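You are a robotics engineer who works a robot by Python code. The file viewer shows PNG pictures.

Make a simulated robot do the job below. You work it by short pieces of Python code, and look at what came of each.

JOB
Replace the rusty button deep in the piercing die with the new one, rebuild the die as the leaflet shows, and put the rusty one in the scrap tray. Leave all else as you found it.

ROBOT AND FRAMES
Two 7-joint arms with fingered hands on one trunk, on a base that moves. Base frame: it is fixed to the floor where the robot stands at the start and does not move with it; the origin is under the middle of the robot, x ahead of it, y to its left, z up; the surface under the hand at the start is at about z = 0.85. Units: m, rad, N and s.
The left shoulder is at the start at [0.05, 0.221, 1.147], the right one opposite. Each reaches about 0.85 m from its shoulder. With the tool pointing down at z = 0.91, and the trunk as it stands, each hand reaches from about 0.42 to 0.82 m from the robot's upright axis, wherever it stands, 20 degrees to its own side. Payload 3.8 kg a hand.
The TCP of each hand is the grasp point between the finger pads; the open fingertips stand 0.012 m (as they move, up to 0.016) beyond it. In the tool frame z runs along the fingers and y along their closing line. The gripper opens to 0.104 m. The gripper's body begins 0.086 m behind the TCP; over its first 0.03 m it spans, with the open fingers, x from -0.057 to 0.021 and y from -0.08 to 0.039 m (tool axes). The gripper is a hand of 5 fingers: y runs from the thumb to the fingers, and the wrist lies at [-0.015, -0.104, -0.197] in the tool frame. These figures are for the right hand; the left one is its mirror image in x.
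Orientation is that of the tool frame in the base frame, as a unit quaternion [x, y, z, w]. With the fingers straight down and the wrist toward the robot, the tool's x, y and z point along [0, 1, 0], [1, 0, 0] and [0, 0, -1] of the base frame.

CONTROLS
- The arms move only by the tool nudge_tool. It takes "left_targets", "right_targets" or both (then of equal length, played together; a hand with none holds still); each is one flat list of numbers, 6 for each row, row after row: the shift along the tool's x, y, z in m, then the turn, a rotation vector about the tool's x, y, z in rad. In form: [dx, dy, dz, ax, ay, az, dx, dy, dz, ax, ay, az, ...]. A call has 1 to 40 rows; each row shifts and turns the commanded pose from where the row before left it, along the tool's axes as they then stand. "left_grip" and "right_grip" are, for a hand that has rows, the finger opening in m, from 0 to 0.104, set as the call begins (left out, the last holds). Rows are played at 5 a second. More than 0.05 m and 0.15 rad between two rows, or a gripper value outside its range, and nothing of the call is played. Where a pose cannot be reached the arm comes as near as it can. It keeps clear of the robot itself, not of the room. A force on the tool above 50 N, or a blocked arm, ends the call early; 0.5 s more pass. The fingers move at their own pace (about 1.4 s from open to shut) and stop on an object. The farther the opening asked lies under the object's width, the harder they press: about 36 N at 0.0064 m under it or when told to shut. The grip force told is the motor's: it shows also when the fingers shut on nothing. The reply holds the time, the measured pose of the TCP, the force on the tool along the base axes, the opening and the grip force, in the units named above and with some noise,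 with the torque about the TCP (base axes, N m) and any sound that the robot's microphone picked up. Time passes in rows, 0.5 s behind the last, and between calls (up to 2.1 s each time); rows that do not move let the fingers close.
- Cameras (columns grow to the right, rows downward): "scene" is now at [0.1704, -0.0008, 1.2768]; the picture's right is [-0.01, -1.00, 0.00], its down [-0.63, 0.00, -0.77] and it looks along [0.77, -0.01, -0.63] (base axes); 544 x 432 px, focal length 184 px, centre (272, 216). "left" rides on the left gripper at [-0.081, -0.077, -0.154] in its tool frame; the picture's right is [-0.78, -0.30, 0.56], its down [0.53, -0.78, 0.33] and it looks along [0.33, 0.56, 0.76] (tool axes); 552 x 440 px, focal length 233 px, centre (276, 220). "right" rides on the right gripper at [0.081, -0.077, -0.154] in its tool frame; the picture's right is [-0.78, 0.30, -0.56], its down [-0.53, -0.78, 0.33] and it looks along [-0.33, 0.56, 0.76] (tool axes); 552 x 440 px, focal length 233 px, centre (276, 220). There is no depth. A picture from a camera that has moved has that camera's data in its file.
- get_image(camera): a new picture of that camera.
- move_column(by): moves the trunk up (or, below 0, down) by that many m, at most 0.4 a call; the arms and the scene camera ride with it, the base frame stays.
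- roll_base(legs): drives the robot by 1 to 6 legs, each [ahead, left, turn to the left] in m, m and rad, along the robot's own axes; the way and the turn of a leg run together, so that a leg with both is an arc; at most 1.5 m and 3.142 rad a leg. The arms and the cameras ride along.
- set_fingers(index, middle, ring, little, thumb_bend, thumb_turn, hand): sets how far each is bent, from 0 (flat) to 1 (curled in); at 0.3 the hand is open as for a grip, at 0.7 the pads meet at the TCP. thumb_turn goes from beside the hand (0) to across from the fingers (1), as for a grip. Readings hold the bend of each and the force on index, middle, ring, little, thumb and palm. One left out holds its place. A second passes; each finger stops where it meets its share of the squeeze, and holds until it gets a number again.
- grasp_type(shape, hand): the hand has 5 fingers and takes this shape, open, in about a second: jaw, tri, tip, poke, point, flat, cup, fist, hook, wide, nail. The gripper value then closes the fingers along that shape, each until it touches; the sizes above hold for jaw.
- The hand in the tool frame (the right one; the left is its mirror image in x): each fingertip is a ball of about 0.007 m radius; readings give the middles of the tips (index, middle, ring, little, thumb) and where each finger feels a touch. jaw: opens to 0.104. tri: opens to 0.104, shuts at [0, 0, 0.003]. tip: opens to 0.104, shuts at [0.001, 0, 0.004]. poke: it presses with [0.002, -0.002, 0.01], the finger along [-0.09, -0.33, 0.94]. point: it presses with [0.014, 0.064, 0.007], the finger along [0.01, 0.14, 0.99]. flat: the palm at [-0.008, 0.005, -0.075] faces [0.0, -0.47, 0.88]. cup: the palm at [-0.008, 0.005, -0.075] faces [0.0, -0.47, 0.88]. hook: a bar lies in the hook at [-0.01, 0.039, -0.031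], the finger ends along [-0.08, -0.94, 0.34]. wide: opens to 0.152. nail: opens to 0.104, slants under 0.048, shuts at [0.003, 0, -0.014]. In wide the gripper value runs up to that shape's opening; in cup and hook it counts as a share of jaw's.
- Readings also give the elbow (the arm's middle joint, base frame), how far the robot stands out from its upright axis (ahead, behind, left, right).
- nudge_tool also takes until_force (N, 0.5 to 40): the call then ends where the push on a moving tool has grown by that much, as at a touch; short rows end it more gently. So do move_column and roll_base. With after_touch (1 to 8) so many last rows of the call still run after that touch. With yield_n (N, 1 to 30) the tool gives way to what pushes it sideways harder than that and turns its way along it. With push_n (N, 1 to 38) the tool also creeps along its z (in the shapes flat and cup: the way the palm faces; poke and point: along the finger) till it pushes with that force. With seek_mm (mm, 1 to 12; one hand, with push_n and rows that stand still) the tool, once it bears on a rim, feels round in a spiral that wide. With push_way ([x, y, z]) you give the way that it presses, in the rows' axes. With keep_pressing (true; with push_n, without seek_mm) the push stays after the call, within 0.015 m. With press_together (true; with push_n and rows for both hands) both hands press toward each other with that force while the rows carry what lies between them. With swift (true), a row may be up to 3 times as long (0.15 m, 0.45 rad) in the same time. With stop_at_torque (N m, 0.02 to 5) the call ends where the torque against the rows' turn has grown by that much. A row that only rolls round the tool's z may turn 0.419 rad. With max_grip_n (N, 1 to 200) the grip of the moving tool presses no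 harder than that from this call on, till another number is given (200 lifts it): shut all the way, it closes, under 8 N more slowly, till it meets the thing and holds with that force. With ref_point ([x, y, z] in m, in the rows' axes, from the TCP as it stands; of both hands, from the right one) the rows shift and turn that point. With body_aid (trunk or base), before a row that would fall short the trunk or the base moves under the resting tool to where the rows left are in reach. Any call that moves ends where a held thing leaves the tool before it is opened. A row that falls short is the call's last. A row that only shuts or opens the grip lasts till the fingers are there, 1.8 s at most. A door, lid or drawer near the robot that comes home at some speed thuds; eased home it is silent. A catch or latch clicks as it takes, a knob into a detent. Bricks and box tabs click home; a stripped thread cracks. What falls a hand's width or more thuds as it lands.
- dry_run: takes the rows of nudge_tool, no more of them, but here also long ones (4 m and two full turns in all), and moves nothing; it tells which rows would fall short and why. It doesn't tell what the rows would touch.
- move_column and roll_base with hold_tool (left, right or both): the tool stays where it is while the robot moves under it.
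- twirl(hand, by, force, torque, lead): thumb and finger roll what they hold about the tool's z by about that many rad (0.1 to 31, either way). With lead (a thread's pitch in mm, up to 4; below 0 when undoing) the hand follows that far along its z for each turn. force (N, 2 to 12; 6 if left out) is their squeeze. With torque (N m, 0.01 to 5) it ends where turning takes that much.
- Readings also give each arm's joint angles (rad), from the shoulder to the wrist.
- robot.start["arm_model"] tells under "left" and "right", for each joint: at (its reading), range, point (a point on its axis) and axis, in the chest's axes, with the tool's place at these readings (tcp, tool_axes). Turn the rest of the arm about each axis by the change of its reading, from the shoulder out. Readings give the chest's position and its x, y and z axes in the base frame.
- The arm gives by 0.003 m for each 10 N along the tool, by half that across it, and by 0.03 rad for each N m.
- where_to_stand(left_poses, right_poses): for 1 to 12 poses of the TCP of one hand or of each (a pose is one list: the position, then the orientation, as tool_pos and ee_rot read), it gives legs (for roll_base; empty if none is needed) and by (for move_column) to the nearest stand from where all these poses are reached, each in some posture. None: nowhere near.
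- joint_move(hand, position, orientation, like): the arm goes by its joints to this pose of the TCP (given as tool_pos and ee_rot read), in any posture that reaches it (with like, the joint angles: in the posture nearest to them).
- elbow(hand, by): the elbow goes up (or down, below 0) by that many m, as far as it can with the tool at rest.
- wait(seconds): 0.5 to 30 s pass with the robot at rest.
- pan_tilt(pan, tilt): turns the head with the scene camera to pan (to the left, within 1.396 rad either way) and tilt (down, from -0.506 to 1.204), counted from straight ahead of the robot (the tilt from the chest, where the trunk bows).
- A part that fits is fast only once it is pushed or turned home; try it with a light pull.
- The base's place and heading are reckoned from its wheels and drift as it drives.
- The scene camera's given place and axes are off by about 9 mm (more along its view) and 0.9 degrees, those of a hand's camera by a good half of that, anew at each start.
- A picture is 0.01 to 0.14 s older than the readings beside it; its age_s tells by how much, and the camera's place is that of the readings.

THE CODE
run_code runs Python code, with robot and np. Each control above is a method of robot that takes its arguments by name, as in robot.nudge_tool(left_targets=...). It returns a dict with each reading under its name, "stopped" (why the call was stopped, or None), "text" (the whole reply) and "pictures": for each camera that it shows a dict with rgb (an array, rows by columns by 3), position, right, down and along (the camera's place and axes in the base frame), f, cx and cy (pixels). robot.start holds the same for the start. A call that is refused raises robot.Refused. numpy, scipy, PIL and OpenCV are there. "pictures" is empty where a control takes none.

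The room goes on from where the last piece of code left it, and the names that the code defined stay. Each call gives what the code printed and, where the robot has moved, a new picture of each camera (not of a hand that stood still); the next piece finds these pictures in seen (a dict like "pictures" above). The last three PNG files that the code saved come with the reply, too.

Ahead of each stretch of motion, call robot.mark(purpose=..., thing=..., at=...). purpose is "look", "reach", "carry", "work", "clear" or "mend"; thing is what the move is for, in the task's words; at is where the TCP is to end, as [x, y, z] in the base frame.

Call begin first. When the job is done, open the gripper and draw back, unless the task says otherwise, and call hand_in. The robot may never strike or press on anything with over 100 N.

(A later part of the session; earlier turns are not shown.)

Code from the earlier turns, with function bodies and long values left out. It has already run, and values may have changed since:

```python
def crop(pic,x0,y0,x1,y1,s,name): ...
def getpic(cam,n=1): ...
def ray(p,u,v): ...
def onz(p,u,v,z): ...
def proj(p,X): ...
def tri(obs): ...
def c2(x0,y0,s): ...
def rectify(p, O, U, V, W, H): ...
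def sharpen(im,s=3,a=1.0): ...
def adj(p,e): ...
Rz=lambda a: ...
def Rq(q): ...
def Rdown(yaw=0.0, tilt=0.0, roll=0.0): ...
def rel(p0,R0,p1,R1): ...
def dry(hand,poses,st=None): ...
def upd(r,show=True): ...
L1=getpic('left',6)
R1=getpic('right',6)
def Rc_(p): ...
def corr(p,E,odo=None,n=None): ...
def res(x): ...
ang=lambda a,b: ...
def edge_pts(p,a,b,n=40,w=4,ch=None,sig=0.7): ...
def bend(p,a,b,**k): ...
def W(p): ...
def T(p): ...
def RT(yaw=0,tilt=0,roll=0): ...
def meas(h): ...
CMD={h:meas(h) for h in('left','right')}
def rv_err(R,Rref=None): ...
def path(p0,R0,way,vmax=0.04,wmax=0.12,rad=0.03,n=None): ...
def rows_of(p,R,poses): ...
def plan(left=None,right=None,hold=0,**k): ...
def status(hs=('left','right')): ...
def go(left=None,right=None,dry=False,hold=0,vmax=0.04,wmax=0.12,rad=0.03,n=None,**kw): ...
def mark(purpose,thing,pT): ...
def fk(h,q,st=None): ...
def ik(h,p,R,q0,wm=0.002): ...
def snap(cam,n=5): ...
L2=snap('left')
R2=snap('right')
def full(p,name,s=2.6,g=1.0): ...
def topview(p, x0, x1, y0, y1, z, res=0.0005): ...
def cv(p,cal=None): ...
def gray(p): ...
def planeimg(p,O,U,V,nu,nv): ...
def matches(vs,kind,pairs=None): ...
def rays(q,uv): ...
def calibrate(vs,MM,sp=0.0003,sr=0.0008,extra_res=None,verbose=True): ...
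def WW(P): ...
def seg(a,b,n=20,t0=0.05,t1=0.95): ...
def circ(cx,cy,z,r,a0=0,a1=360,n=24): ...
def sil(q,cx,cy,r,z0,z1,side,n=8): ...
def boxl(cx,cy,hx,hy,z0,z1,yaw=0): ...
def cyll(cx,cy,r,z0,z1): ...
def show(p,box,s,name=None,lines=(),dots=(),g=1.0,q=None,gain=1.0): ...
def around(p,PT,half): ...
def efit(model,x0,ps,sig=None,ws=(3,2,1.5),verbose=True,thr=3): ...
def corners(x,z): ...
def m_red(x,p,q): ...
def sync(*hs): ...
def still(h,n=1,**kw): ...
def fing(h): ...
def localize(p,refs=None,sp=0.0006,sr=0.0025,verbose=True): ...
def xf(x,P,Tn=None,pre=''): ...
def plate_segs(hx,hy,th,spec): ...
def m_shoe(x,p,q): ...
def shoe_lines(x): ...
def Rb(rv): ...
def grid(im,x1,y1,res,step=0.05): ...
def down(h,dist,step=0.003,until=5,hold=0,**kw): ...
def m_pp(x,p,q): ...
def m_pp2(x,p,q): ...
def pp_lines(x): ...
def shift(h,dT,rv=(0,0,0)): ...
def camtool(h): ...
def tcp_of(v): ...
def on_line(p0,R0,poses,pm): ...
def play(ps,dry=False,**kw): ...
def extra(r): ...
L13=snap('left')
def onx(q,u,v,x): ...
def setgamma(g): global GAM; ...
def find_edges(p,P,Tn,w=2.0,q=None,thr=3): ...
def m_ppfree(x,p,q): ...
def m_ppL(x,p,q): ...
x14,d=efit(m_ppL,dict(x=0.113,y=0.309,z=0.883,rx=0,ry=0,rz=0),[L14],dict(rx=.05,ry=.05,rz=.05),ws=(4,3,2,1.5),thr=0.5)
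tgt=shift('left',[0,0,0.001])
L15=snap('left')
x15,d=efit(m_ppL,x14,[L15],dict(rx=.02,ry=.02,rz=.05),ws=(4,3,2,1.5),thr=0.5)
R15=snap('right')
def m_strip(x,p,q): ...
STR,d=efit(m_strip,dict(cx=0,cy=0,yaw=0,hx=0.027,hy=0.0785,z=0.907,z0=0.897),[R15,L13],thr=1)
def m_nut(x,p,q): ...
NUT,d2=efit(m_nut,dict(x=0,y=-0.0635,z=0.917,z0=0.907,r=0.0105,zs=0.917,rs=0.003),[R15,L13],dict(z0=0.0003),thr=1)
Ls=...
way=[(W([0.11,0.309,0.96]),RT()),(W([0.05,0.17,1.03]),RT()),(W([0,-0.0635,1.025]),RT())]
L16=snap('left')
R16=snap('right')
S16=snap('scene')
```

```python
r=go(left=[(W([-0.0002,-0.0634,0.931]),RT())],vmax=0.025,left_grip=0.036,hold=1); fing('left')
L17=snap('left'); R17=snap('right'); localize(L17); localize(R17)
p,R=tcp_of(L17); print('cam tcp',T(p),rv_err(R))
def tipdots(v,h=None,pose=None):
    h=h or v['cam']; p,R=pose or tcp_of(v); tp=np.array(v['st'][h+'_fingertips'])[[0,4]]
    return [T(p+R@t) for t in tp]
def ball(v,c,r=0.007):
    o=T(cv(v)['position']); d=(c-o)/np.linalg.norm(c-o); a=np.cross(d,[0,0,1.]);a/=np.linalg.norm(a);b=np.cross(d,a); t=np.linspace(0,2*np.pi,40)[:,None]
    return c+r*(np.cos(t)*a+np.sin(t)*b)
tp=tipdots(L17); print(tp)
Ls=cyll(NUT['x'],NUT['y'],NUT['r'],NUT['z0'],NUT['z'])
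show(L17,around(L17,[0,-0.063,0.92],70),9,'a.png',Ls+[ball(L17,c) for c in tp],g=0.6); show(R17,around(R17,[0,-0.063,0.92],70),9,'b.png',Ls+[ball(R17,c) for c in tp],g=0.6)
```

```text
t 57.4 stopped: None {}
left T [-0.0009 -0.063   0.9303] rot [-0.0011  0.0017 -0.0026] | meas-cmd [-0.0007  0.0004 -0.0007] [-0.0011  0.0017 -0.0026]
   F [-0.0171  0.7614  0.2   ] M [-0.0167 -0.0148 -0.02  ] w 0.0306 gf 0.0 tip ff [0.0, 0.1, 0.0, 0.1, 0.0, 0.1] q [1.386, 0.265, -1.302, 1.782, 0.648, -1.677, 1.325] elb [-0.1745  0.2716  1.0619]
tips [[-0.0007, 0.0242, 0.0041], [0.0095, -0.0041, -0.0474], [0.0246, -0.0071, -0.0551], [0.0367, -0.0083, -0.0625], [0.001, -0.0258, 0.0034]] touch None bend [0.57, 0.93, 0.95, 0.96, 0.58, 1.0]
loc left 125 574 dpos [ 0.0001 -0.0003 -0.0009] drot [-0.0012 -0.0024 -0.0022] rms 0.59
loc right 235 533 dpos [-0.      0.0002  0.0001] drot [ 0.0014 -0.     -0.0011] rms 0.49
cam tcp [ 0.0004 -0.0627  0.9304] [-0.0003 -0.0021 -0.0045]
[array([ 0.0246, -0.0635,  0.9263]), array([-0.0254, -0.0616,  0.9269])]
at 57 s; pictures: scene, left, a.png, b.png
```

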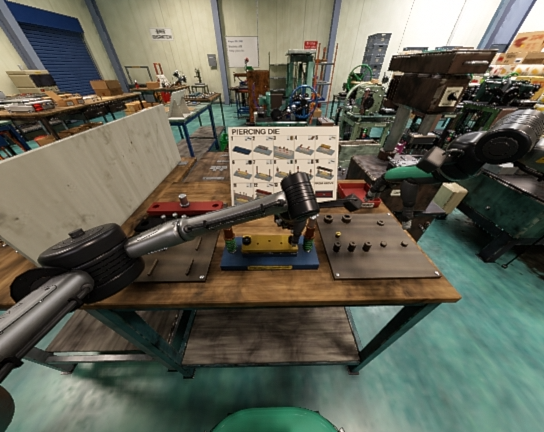

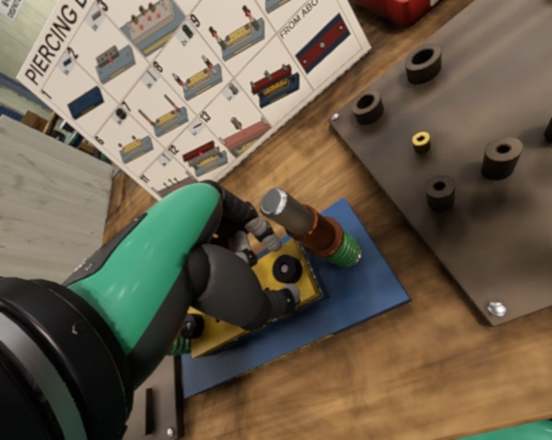

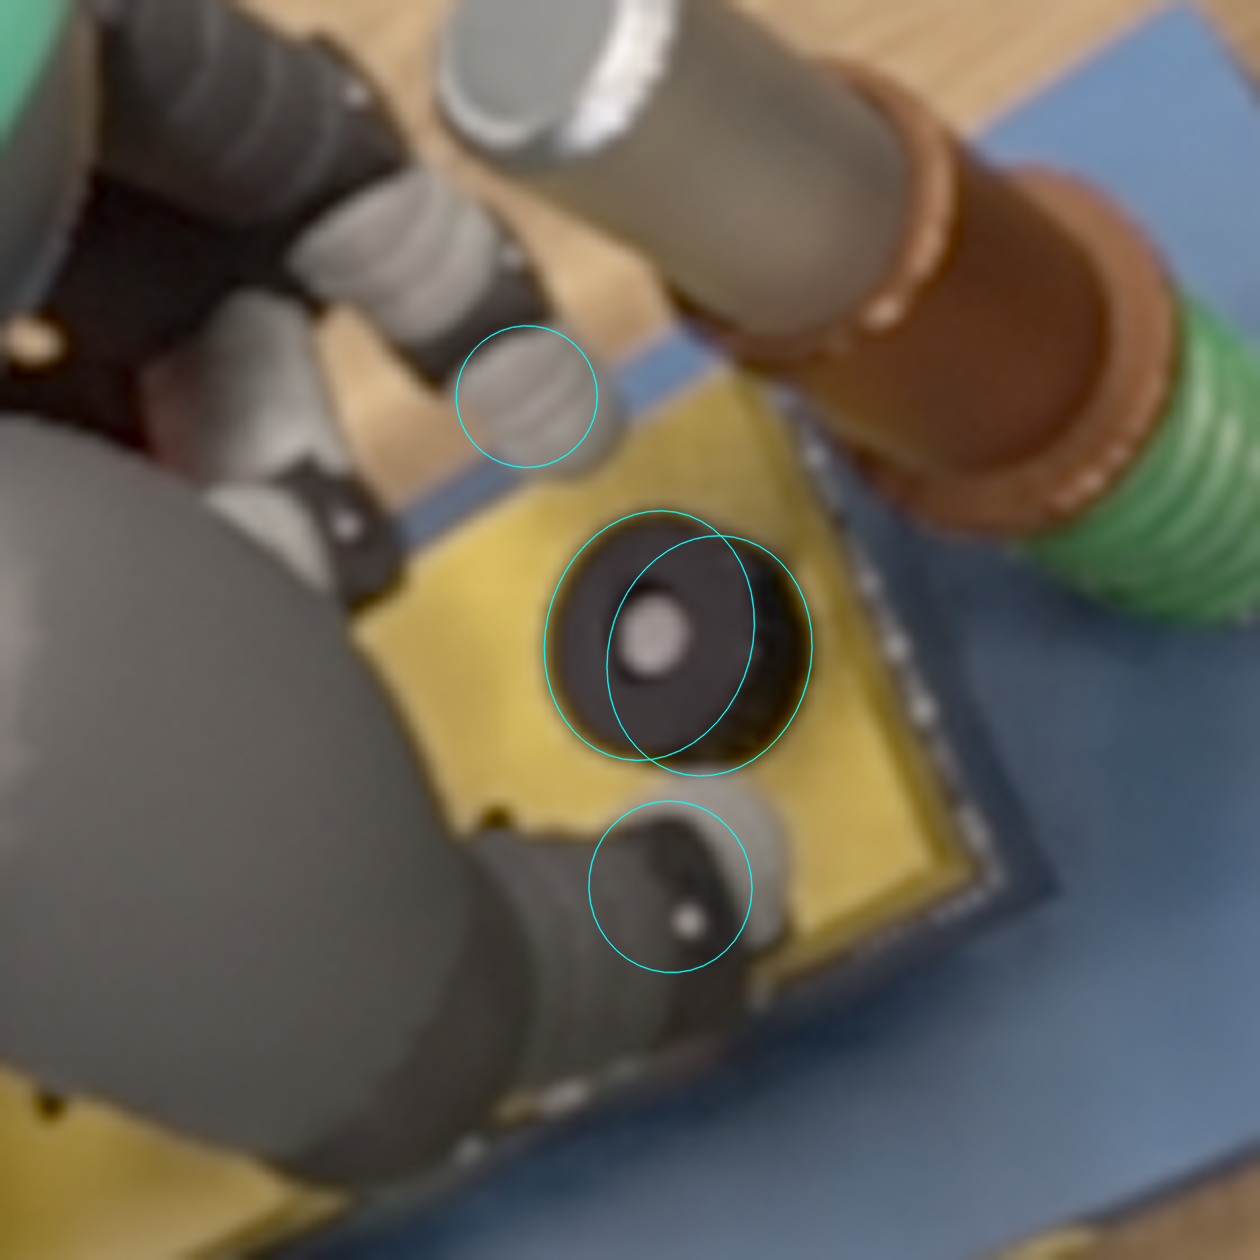

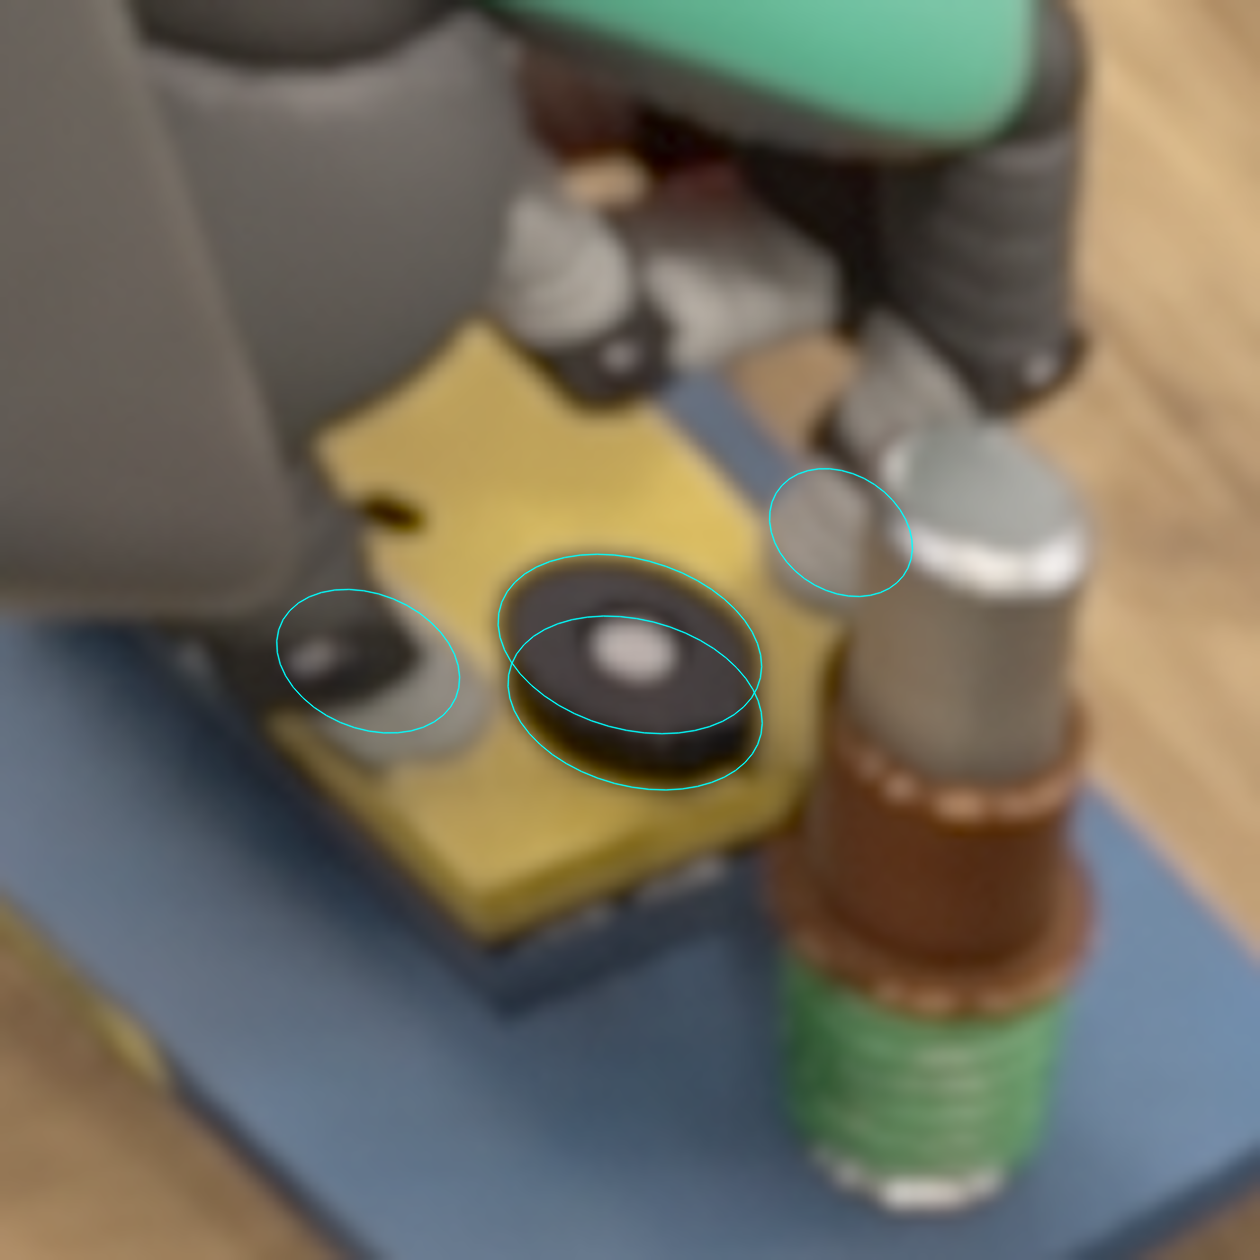

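```python
CMD0=CMD['left']
p,R=shift('left',[0.0002,-0.0005,0])
r=play({'left':[(p-[0,0,z],R) for z in(0.003,0.006,0.008,0.010,0.012,0.0135,0.015)]},until_force=2.5); fing('left')
L18=snap('left'); R18=snap('right'); localize(L18); localize(R18)
p,R=tcp_of(L18); print('cam tcp',T(p),rv_err(R))
tp=tipdots(L18); print(tp)
show(L18,around(L18,[0,-0.063,0.92],60),9,'a.png',Ls+[ball(L18,c) for c in tp],g=0.6); show(R18,around(R18,[0,-0.063,0.92],60),9,'b.png',Ls+[ball(R18,c) for c in tp],g=0.6)
```

```text
t 59.2 stopped: stopped in row 7 (left hand): the force on the tool changed by as much as was asked; the commanded pose now lies on the row's line, as far along as the tool got {}
left T [-0.0004 -0.066   0.9208] rot [ 0.      0.     -0.0054] | meas-cmd [-0.0004 -0.0021  0.    ] [ 0.      0.     -0.0054]
   F [-0.1866 -0.4639  1.3   ] M [ 0.0036 -0.0446 -0.01  ] w 0.0341 gf 0.1 tip ff [0.9, 0.0, 0.0, 0.0, 0.1, 0.0] q [1.368, 0.264, -1.316, 1.773, 0.627, -1.66, 1.33] elb [-0.1739  0.2674  1.0581]
tips [[-0.0007, 0.0242, 0.0041], [0.0095, -0.0041, -0.0474], [0.0246, -0.0071, -0.0551], [0.0367, -0.0083, -0.0625], [-0.0003, -0.0256, 0.0033]] touch [[-0.003, 0.0267, 0.0117], None, None, None, None] bend [0.56, 0.93, 0.95, 0.96, 0.57, 1.0]
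loc left 111 556 dpos [-0.0005  0.0011  0.0007] drot [-0.0003  0.0002  0.0002] rms 0.6
loc right 251 529 dpos [-0.      0.0002  0.    ] drot [ 0.0013 -0.0001 -0.0012] rms 0.51
cam tcp [ 0.0006 -0.0644  0.919 ] [-0.0006 -0.0029 -0.0049]
[array([ 0.0248, -0.0653,  0.915 ]), array([-0.025 , -0.0646,  0.9156])]
at 59 s; pictures: scene, left, a.png, b.png
```

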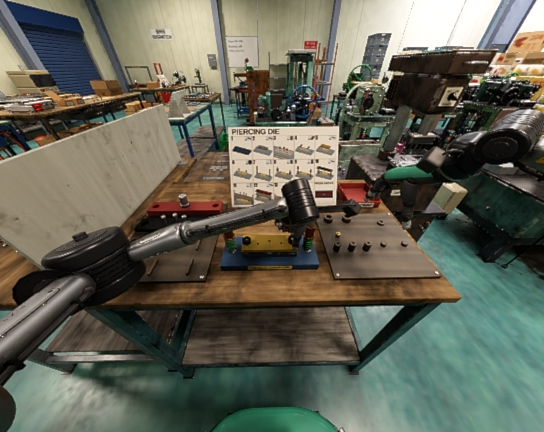

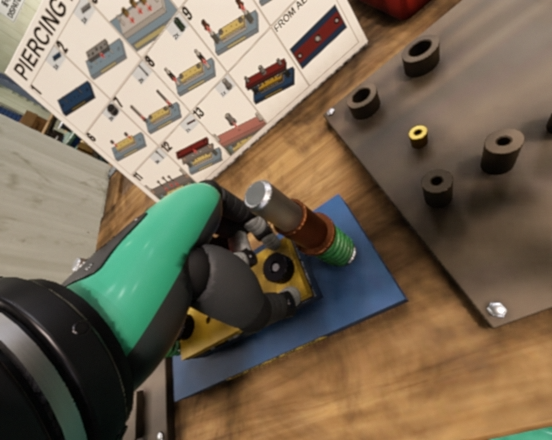

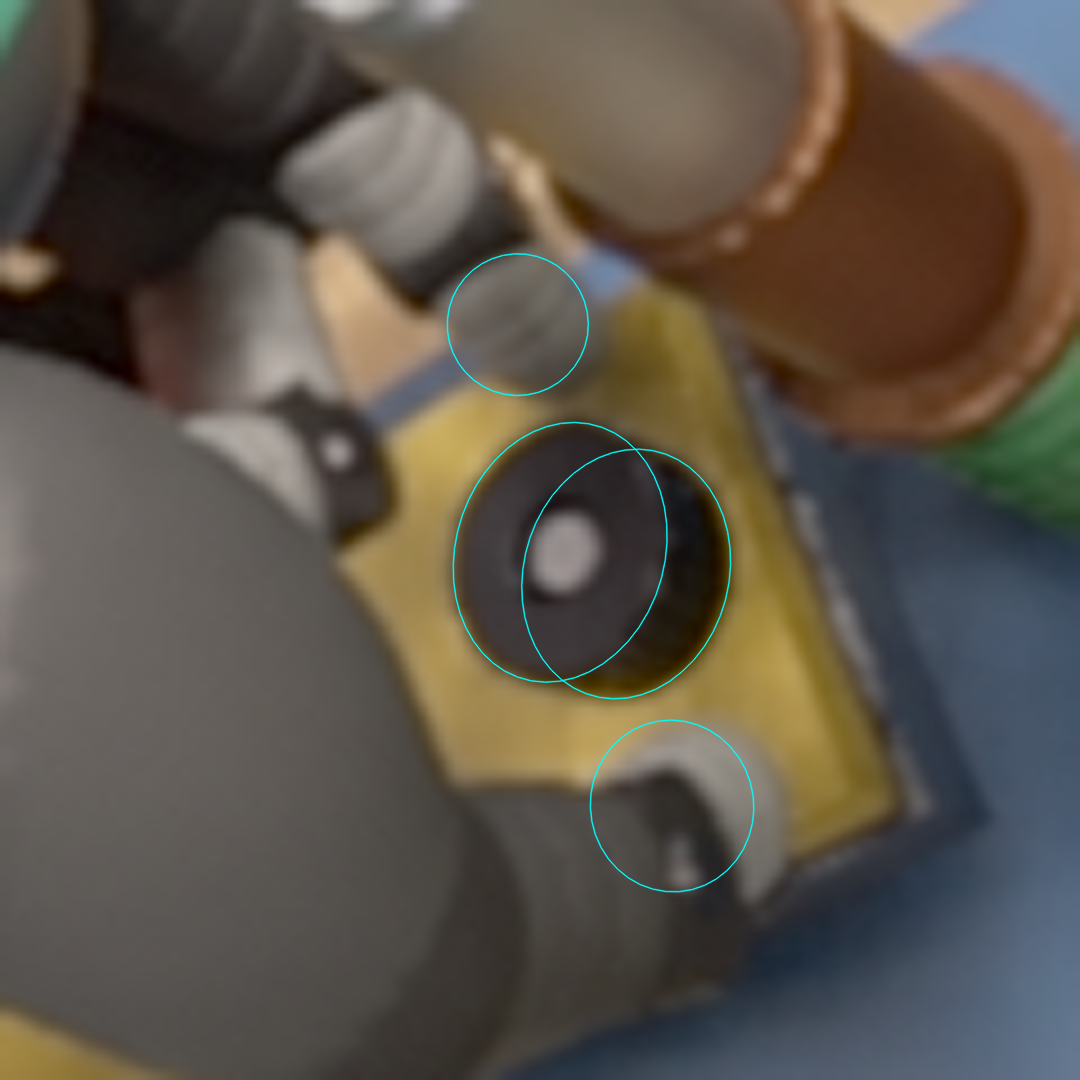

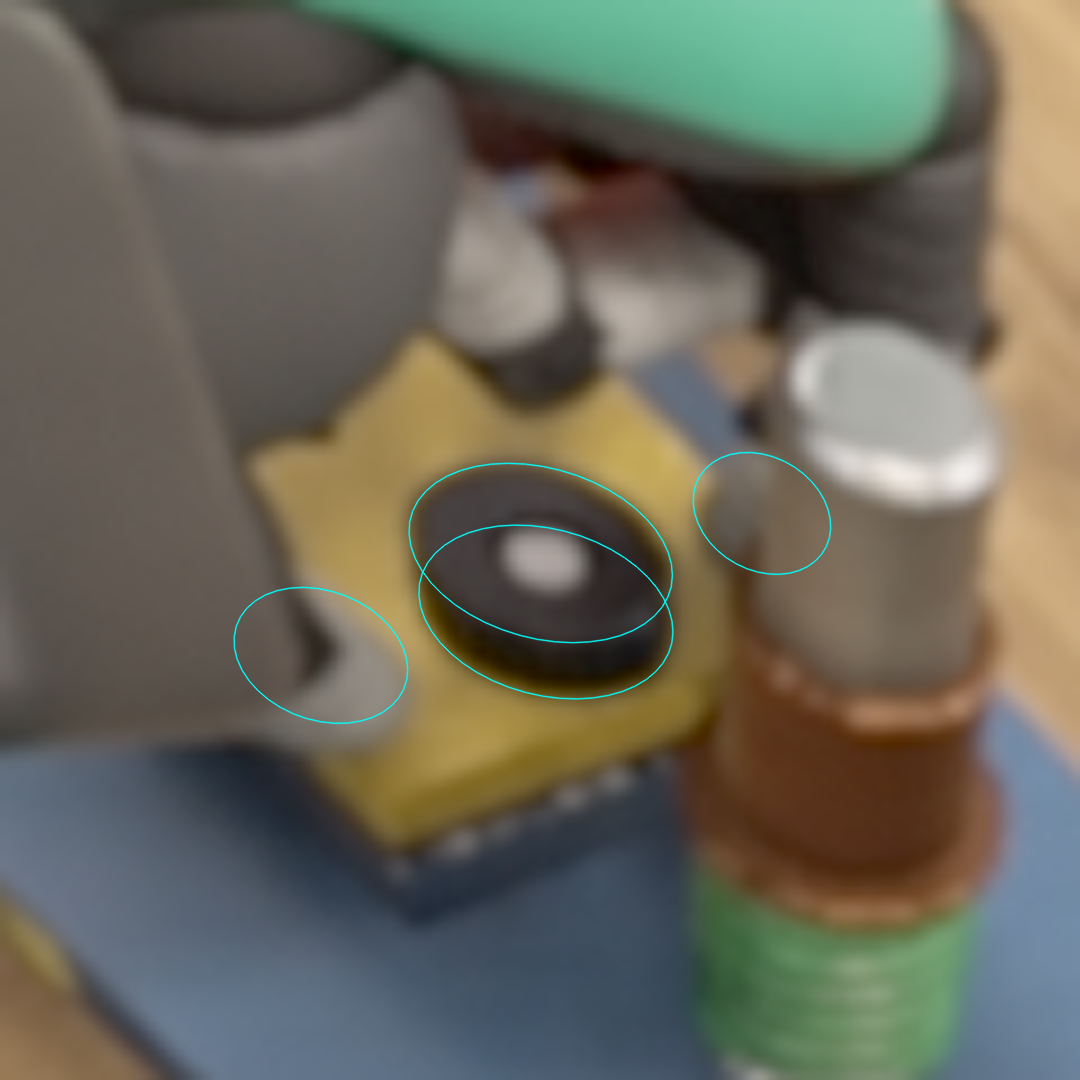

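```python
mark('work','right stripper nut',[0,-0.0634,0.922])
r=play({'left':[shift('left',[0,0.0012,0.0005])]})
def twirl(h,**k):
    p0=meas(h)[0]
    r=upd(robot.twirl(hand=h,**k),show=False); extra(r)
    print([l for l in r['text'].split('\n') if not l.startswith(('left','right','trunk','robot','stands','chest','head','time'))])
    d=meas(h)[0]-p0; CMD[h]=(CMD[h][0]+[0,0,d[2]],CMD[h][1]); status([h]); fing(h); return r
r=twirl('left',by=-6.3,lead=-1.25,force=8)
L19=snap('left'); R19=snap('right'); localize(L19); localize(R19)
p,R=tcp_of(L19); print('cam tcp',T(p),rv_err(R))
tp=tipdots(L19); print(tp)
show(L19,around(L19,[0,-0.063,0.92],60),9,'a.png',Ls,g=0.6); show(R19,around(R19,[0,-0.063,0.92],60),9,'b.png',Ls,g=0.6)
```

```text
t 59.9 stopped: None {}
left T [-0.0008 -0.0625  0.9196] rot [ 0.      0.     -0.0054] | meas-cmd [-0.0008  0.0002 -0.0017] [ 0.      0.     -0.0054]
   F [ 0.3167  0.5193 -0.1   ] M [-0.0037 -0.0093  0.04  ] w 0.0377 gf 0.1 tip ff [0.0, 0.0, 0.0, 0.0, 0.0, 0.0] q [1.367, 0.271, -1.314, 1.782, 0.628, -1.663, 1.33] elb [-0.1753  0.2671  1.0573]
t 129.9 stopped: None {'left_mean force': [-0.19, 0.06, 0.2], 'right_mean force': [-0.02, -0.19, -0.07], 'fingers rolled': -4.974, 'strokes': 6}
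['fingers rolled: -4.974', 'strokes: 6']
left T [ 0.0049 -0.0619  0.9245] rot [-0.1051 -0.0204  1.0592] | meas-cmd [ 0.0049  0.0008 -0.0017] [-0.1051 -0.0204  1.0592]
   F [-0.1291  0.4831 -1.2   ] M [ 0.0371 -0.0149  0.01  ] w 0.0694 gf 0.1 tip ff [0.0, 0.0, 0.1, 0.1, 0.0, 0.0] q [1.702, 0.0, -1.606, 1.393, 1.089, -1.944, 2.407] elb [-0.1599  0.185   1.1334]
tips [[0.0005, 0.0419, 0.0039], [0.0095, -0.0041, -0.0474], [0.0246, -0.0071, -0.0551], [0.0362, -0.0083, -0.0621], [-0.0006, -0.0433, 0.0032]] touch None bend [0.43, 0.93, 0.95, 0.96, 0.42, 1.0]
loc left 445 150 dpos [-0.0029  0.0008  0.0003] drot [ 0.0002 -0.0009  0.0005] rms 0.65
loc right 261 311 dpos [-0.      0.0001  0.    ] drot [ 0.0014 -0.0001 -0.0012] rms 0.55
cam tcp [ 0.0027 -0.0604  0.9232] [-0.1044 -0.0205  1.0599]
[array([ 0.023 , -0.0239,  0.9179]), array([-0.0178, -0.0987,  0.9216])]
at 130 s; pictures: scene, left, a.png, b.png
```

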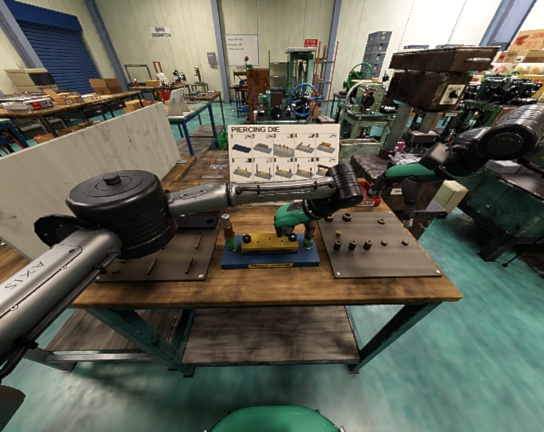

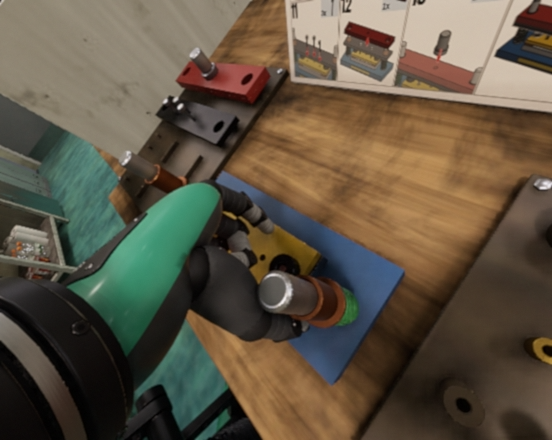

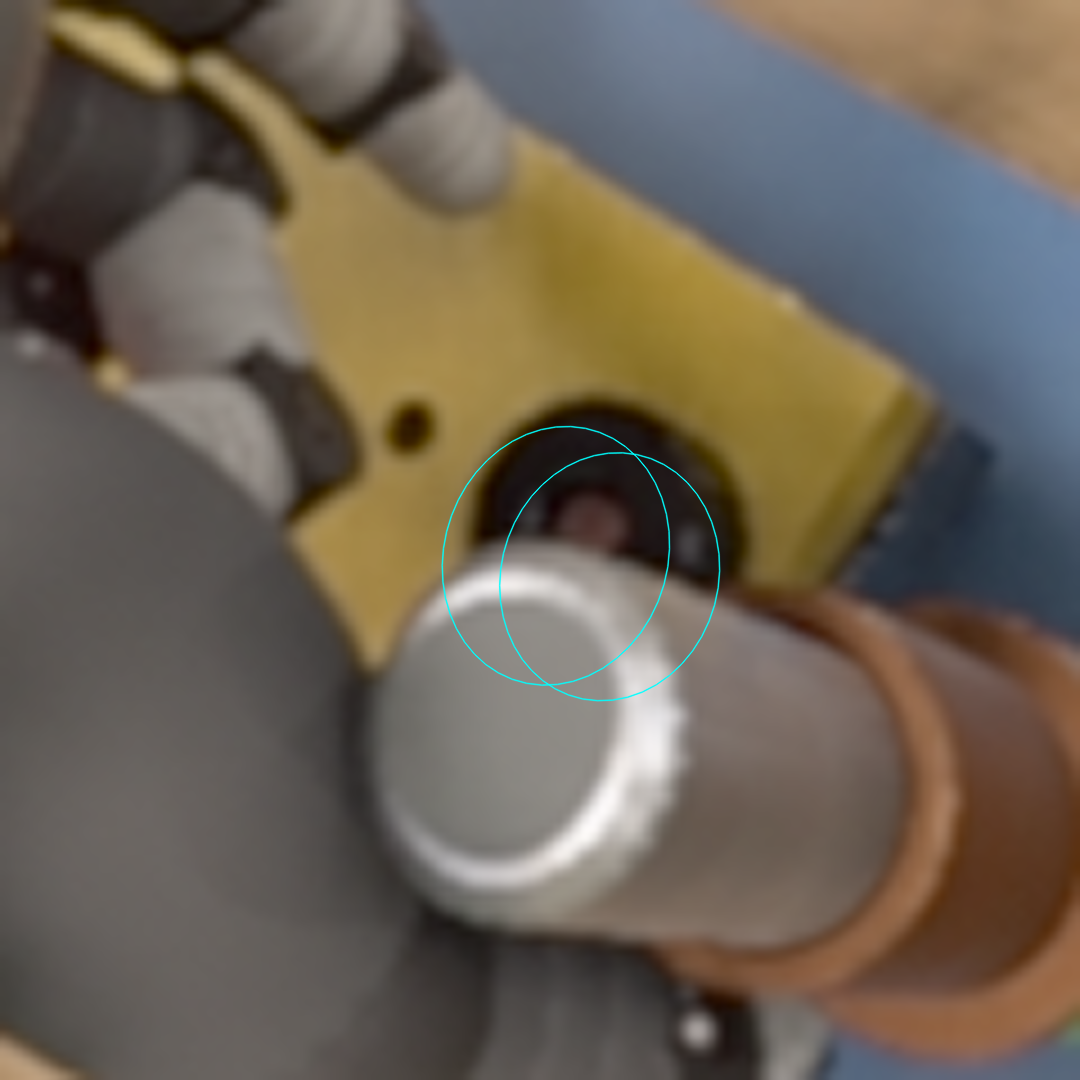

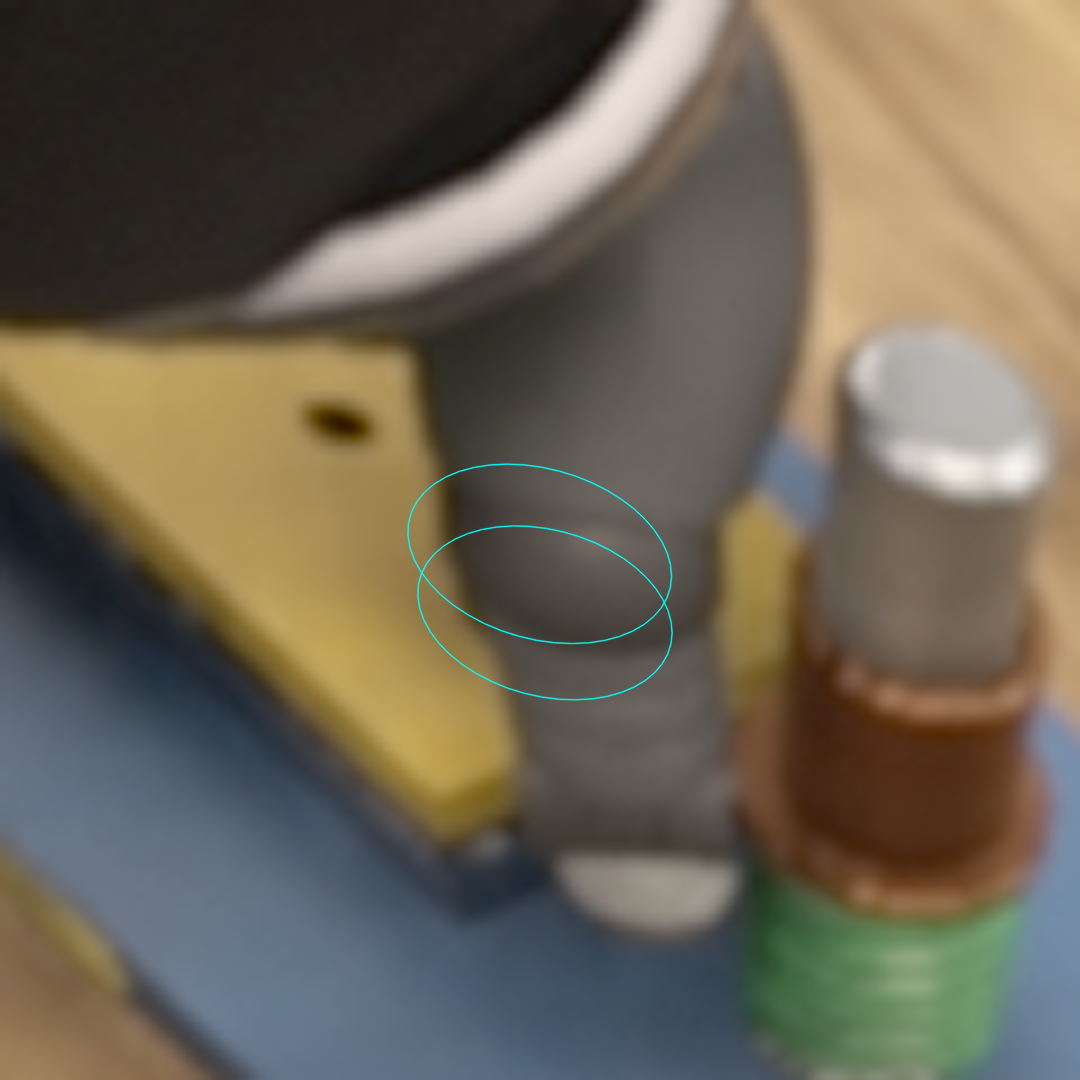

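```python
print(r['text'])
S19=snap('scene'); localize(S19,refs=[L2,R1,R2])
full(R19,'a.png'); full(L19,'b.png'); show(S19,(205,150,375,280),8,'c.png',g=0.6)
```

```text
time_s: 129.9
left_tool_pos: [0.603, -0.0142, 0.9245]
left_ee_rot: [0.064, 0.997, -0.02, 0.047]
left_force: [-0.3, 0.4, -1.2]
left_mean force: [-0.2, -0.02, 0.2]
left_wrist_torque: [0.04, 0.0, 0.01]
left_width: 0.0694
left_gripper_force: 0.1
left_shape: tip
left_bend: [0.43, 0.93, 0.95, 0.96, 0.42, 1.0]
left_finger forces: [0.0, 0.0, 0.1, 0.1, 0.0, 0.0]
left_fingertips: [[0.0005, 0.0419, 0.0039], [0.0095, -0.0041, -0.0474], [0.0246, -0.0071, -0.0551], [0.0362, -0.0083, -0.0621], [-0.0006, -0.0433, 0.0032]]
left_joint angles: [1.702, 0.0, -1.606, 1.393, 1.089, -1.944, 2.407]
left_elbow: [0.358, 0.1534, 1.1334]
right_tool_pos: [0.6748, -0.2215, 1.021]
right_ee_rot: [0.427, 0.904, 0.0, 0.0]
right_force: [0.2, -0.7, -0.4]
right_mean force: [0.05, -0.19, -0.07]
right_wrist_torque: [-0.01, 0.01, 0.02]
right_width: 0.1033
right_gripper_force: 0.1
right_shape: jaw
right_bend: [0.3, 0.3, 0.3, 0.3, 0.3, 0.97]
right_finger forces: [0.0, 0.0, 0.1, 0.0, 0.0, 0.0]
right_fingertips: [[0.0065, 0.0582, 0.0032], [-0.0113, 0.0586, 0.0044], [-0.0281, 0.0589, 0.0002], [-0.0431, 0.0568, -0.0187], [0.0002, -0.059, 0.0017]]
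right_joint angles: [1.363, 1.351, -0.951, 2.058, -1.751, 1.246, -2.752]
right_elbow: [0.4259, -0.5617, 1.128]
trunk travel left (down, up): [-0.22, 0.236]
robot x, y, heading: [0.1108, -0.1494, 0.385]
stands out: [0.575, 0.361, 0.333, 0.572]
chest position: [0.1234, -0.1439, 1.1476]
chest axes: [[0.9183, 0.3674, -0.147], [-0.3715, 0.9284, 0.0001], [0.1366, 0.0545, 0.9891]]
head pan, tilt: [-0.007, 0.543]
fingers rolled: -4.974
strokes: 6
loc scene 159 357 dpos [ 0.0005 -0.0002 -0.    ] drot [-0.0001  0.0003 -0.0001] rms 0.75
at 130 s; pictures: a.png, b.png, c.png
```

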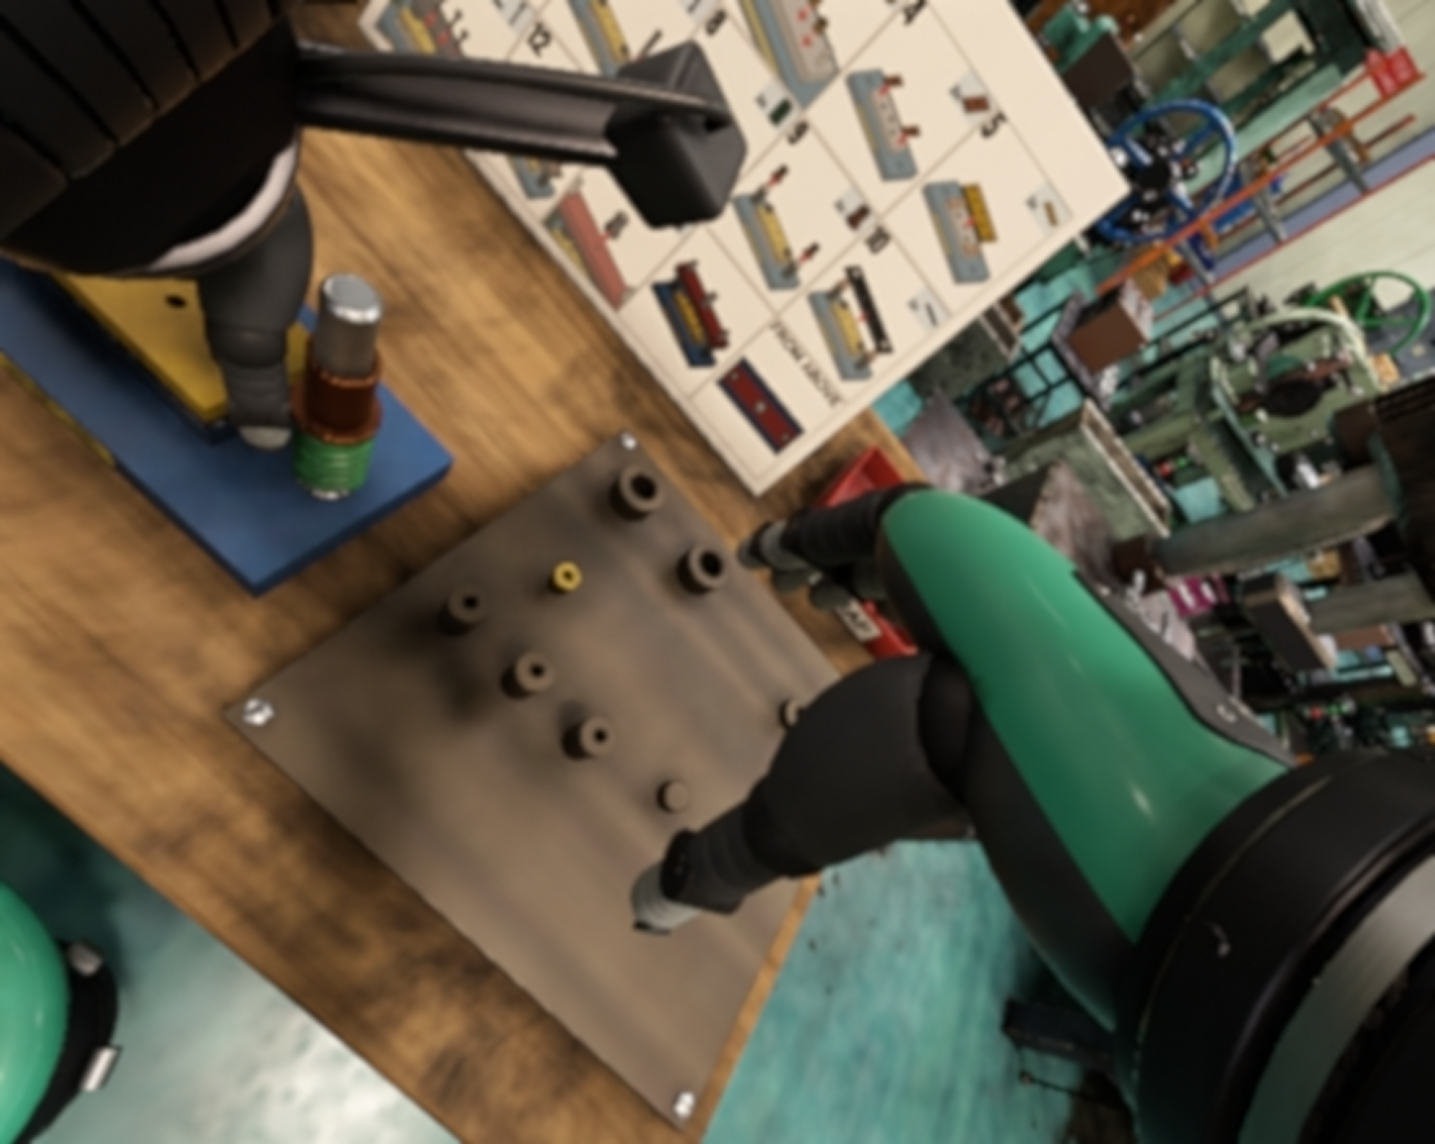

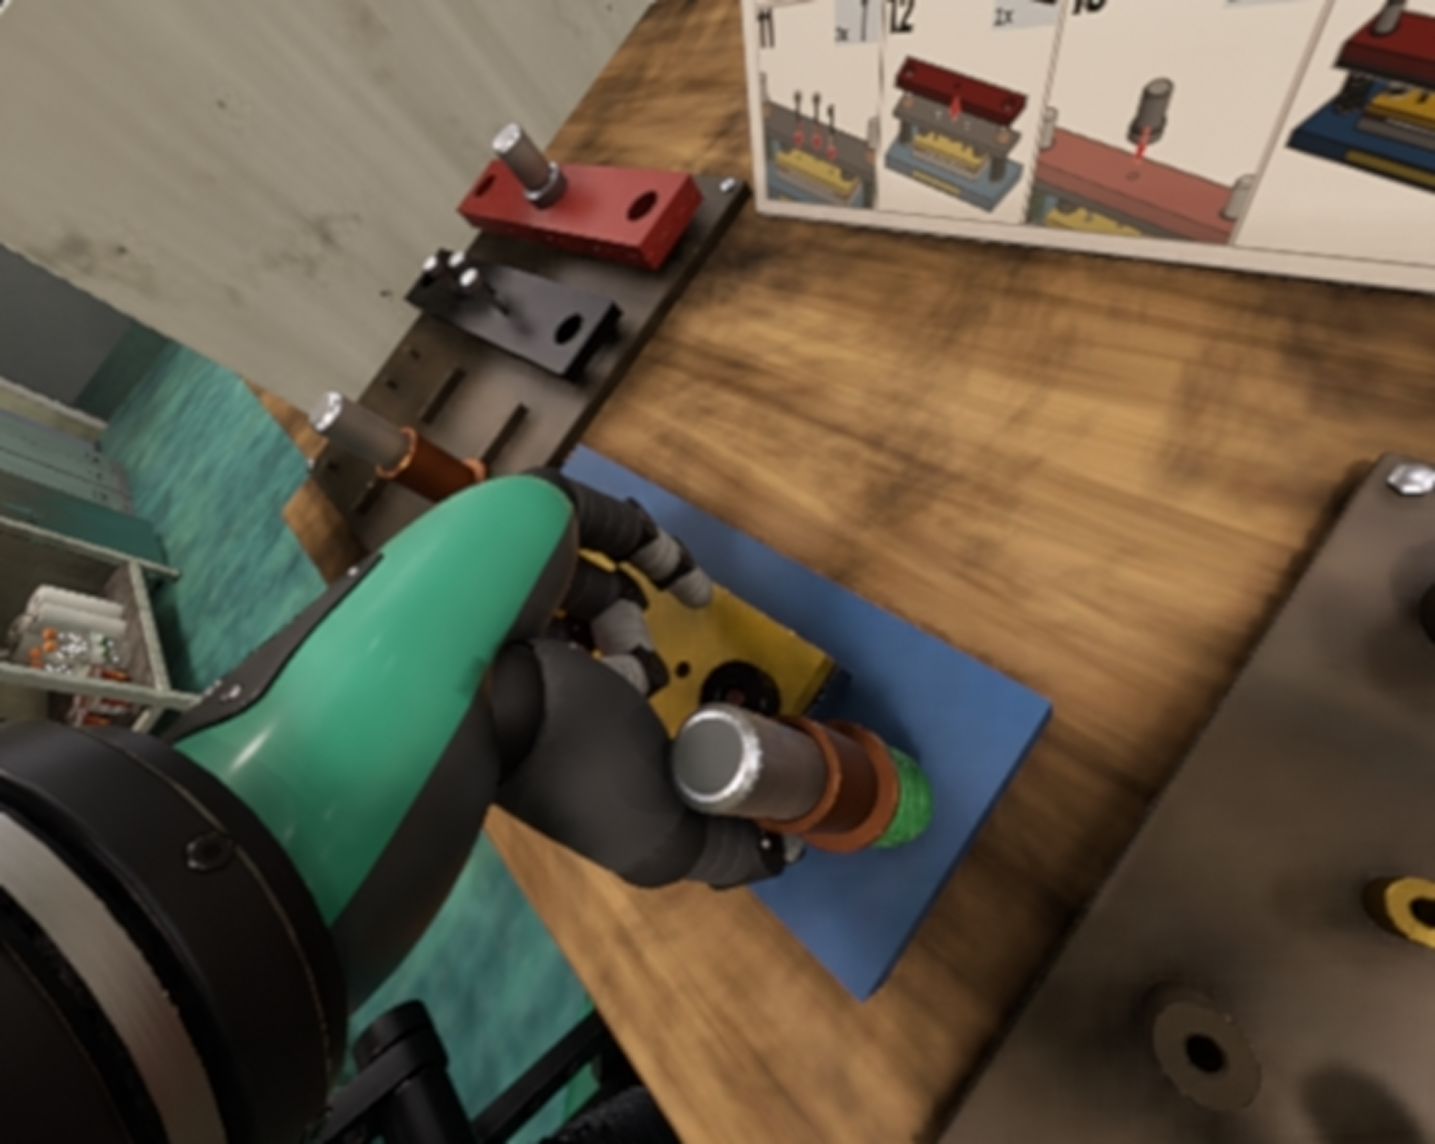

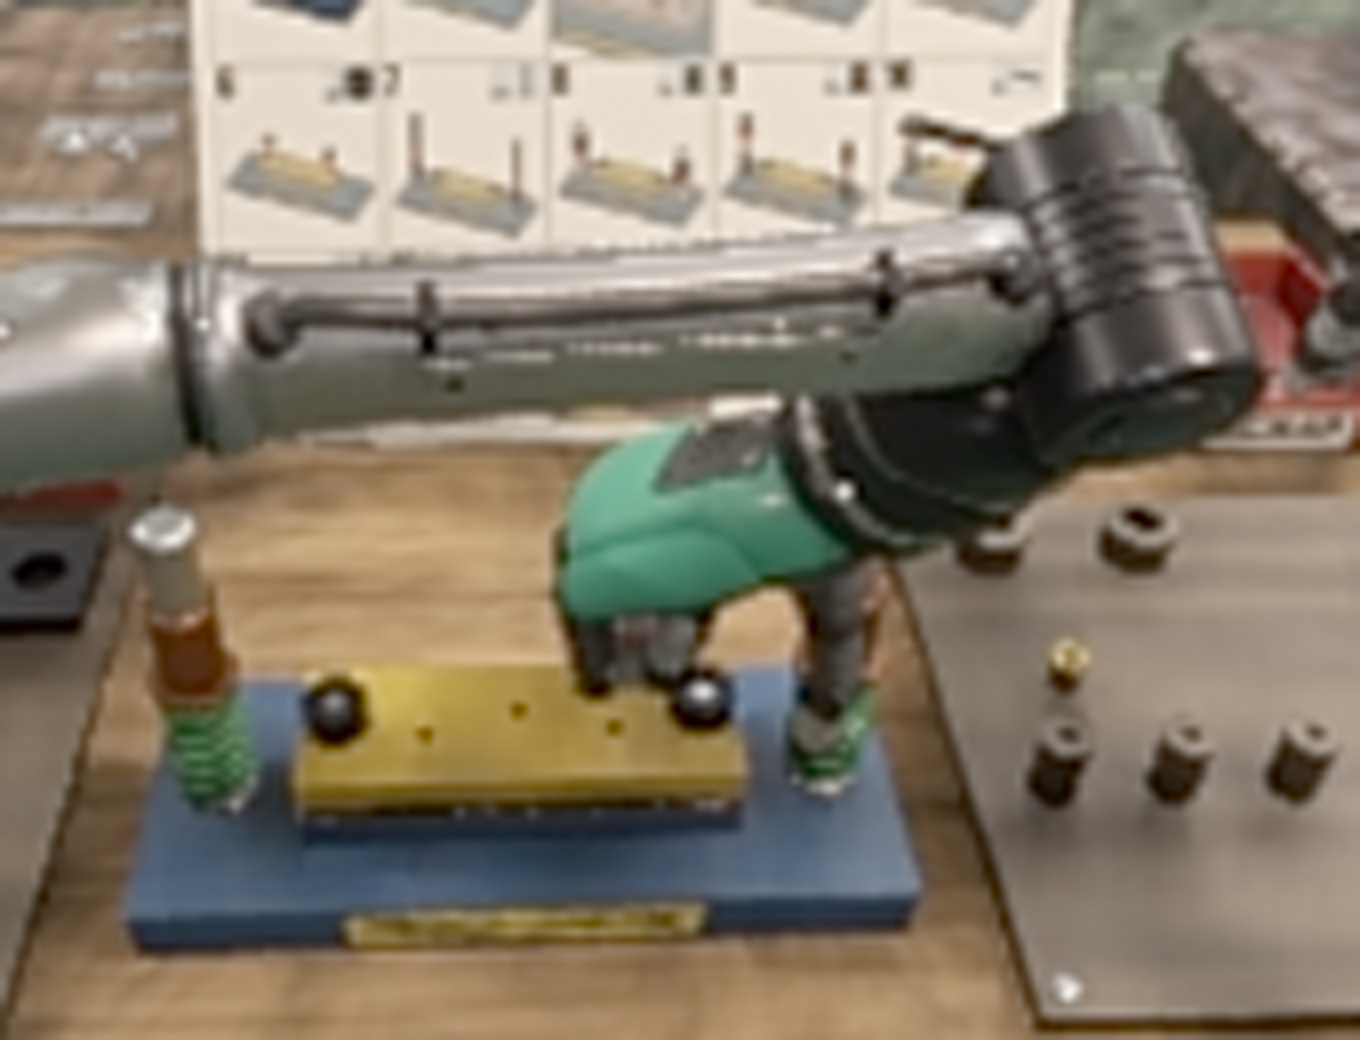

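```python
def m_blue0(x,p,q):
    FL,FR,BR,BL=corners(x,x['z']); fl,fr,br,bl=corners(x,x['z0'])
    if p is R15: return [seg(FR,BR,15),seg(BR,BL,6,.02,.18),seg(BR,BL,6,.5,.95),seg(fr,br,10),seg(fl,fr,10,.78,.98)]
    if p is L16: return [seg(FR,BR,15),seg(BR,BL,12,.02,.12),seg(BR,BL,12,.25,.55),seg(FL,BL,6,.03,.3),seg(fl,fr,8,.76,.98),seg(fl,fr,8,.02,.22)]
    if p is L1: return [seg(FL,BL,10,.02,.3),seg(FL,BL,6,.8,.98),seg(fl,bl,10),seg(BL,BR,4,.01,.06),seg(fl,fr,8,.02,.18)]
    if p is L18: return [seg(FR,BR,15),seg(BR,BL,5,.02,.1),seg(fl,fr,8,.76,.98),seg(fl,fr,8,.02,.22)]
BLUE,d=efit(m_blue0,dict(cx=0,cy=0,yaw=0,hx=0.056,hy=0.1345,z=0.872,z0=0.8493),[R15,L16,L1,L18],dict(z0=0.0005),thr=1)
Lb_=boxl(BLUE['cx'],BLUE['cy'],BLUE['hx'],BLUE['hy'],BLUE['z0'],BLUE['z'],BLUE['yaw'])
def m_blue(x,p,q):
    x=dict(BLUE,**x); FL,FR,BR,BL=corners(x,x['z']); fl,fr,br,bl=corners(x,x['z0'])
    if p is R19: return [seg(FR,BR,15),seg(BR,BL,6,.02,.18),seg(fr,br,10),seg(fl,fr,10,.78,.98)]
    if p is L19: return [seg(FR,BR,15),seg(BR,BL,30,.02,.95),seg(FL,FR,8,.88,.98)]
B2,d2=efit(m_blue,dict(cx=0.003,cy=-0.002,yaw=0.015),[R19,L19],dict(yaw=0.05),ws=(5,3,2,1.5),thr=1)
Lb2=boxl(B2['cx'],B2['cy'],BLUE['hx'],BLUE['hy'],BLUE['z0'],BLUE['z'],B2['yaw'])
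show(L16,(160,190,440,400),4.5,'a.png',Lb_,d[1],g=0.6); show(R19,(0,90,200,240),6,'b.png',Lb2,d2[0],g=0.6); show(L19,(200,160,420,400),5,'c.png',Lb2,d2[1],g=0.45)
```

```text
edges [(47, 47), (60, 61), (36, 38), (31, 36)] med px 0.15 {'cx': (-3e-05, 8e-05), 'cy': (0.00032, 4e-05), 'yaw': (-0.00346, 0.0005), 'hx': (0.05432, 8e-05), 'hy': (0.13453, 5e-05), 'z': (0.87418, 0.00023), 'z0': (0.85013, 0.00036)}
edges [(41, 41), (53, 53)] med px 0.15 {'cx': (0.00288, 7e-05), 'cy': (-0.00073, 5e-05), 'yaw': (0.01467, 0.00075)}
at 130 s; pictures: a.png, b.png, c.png
```

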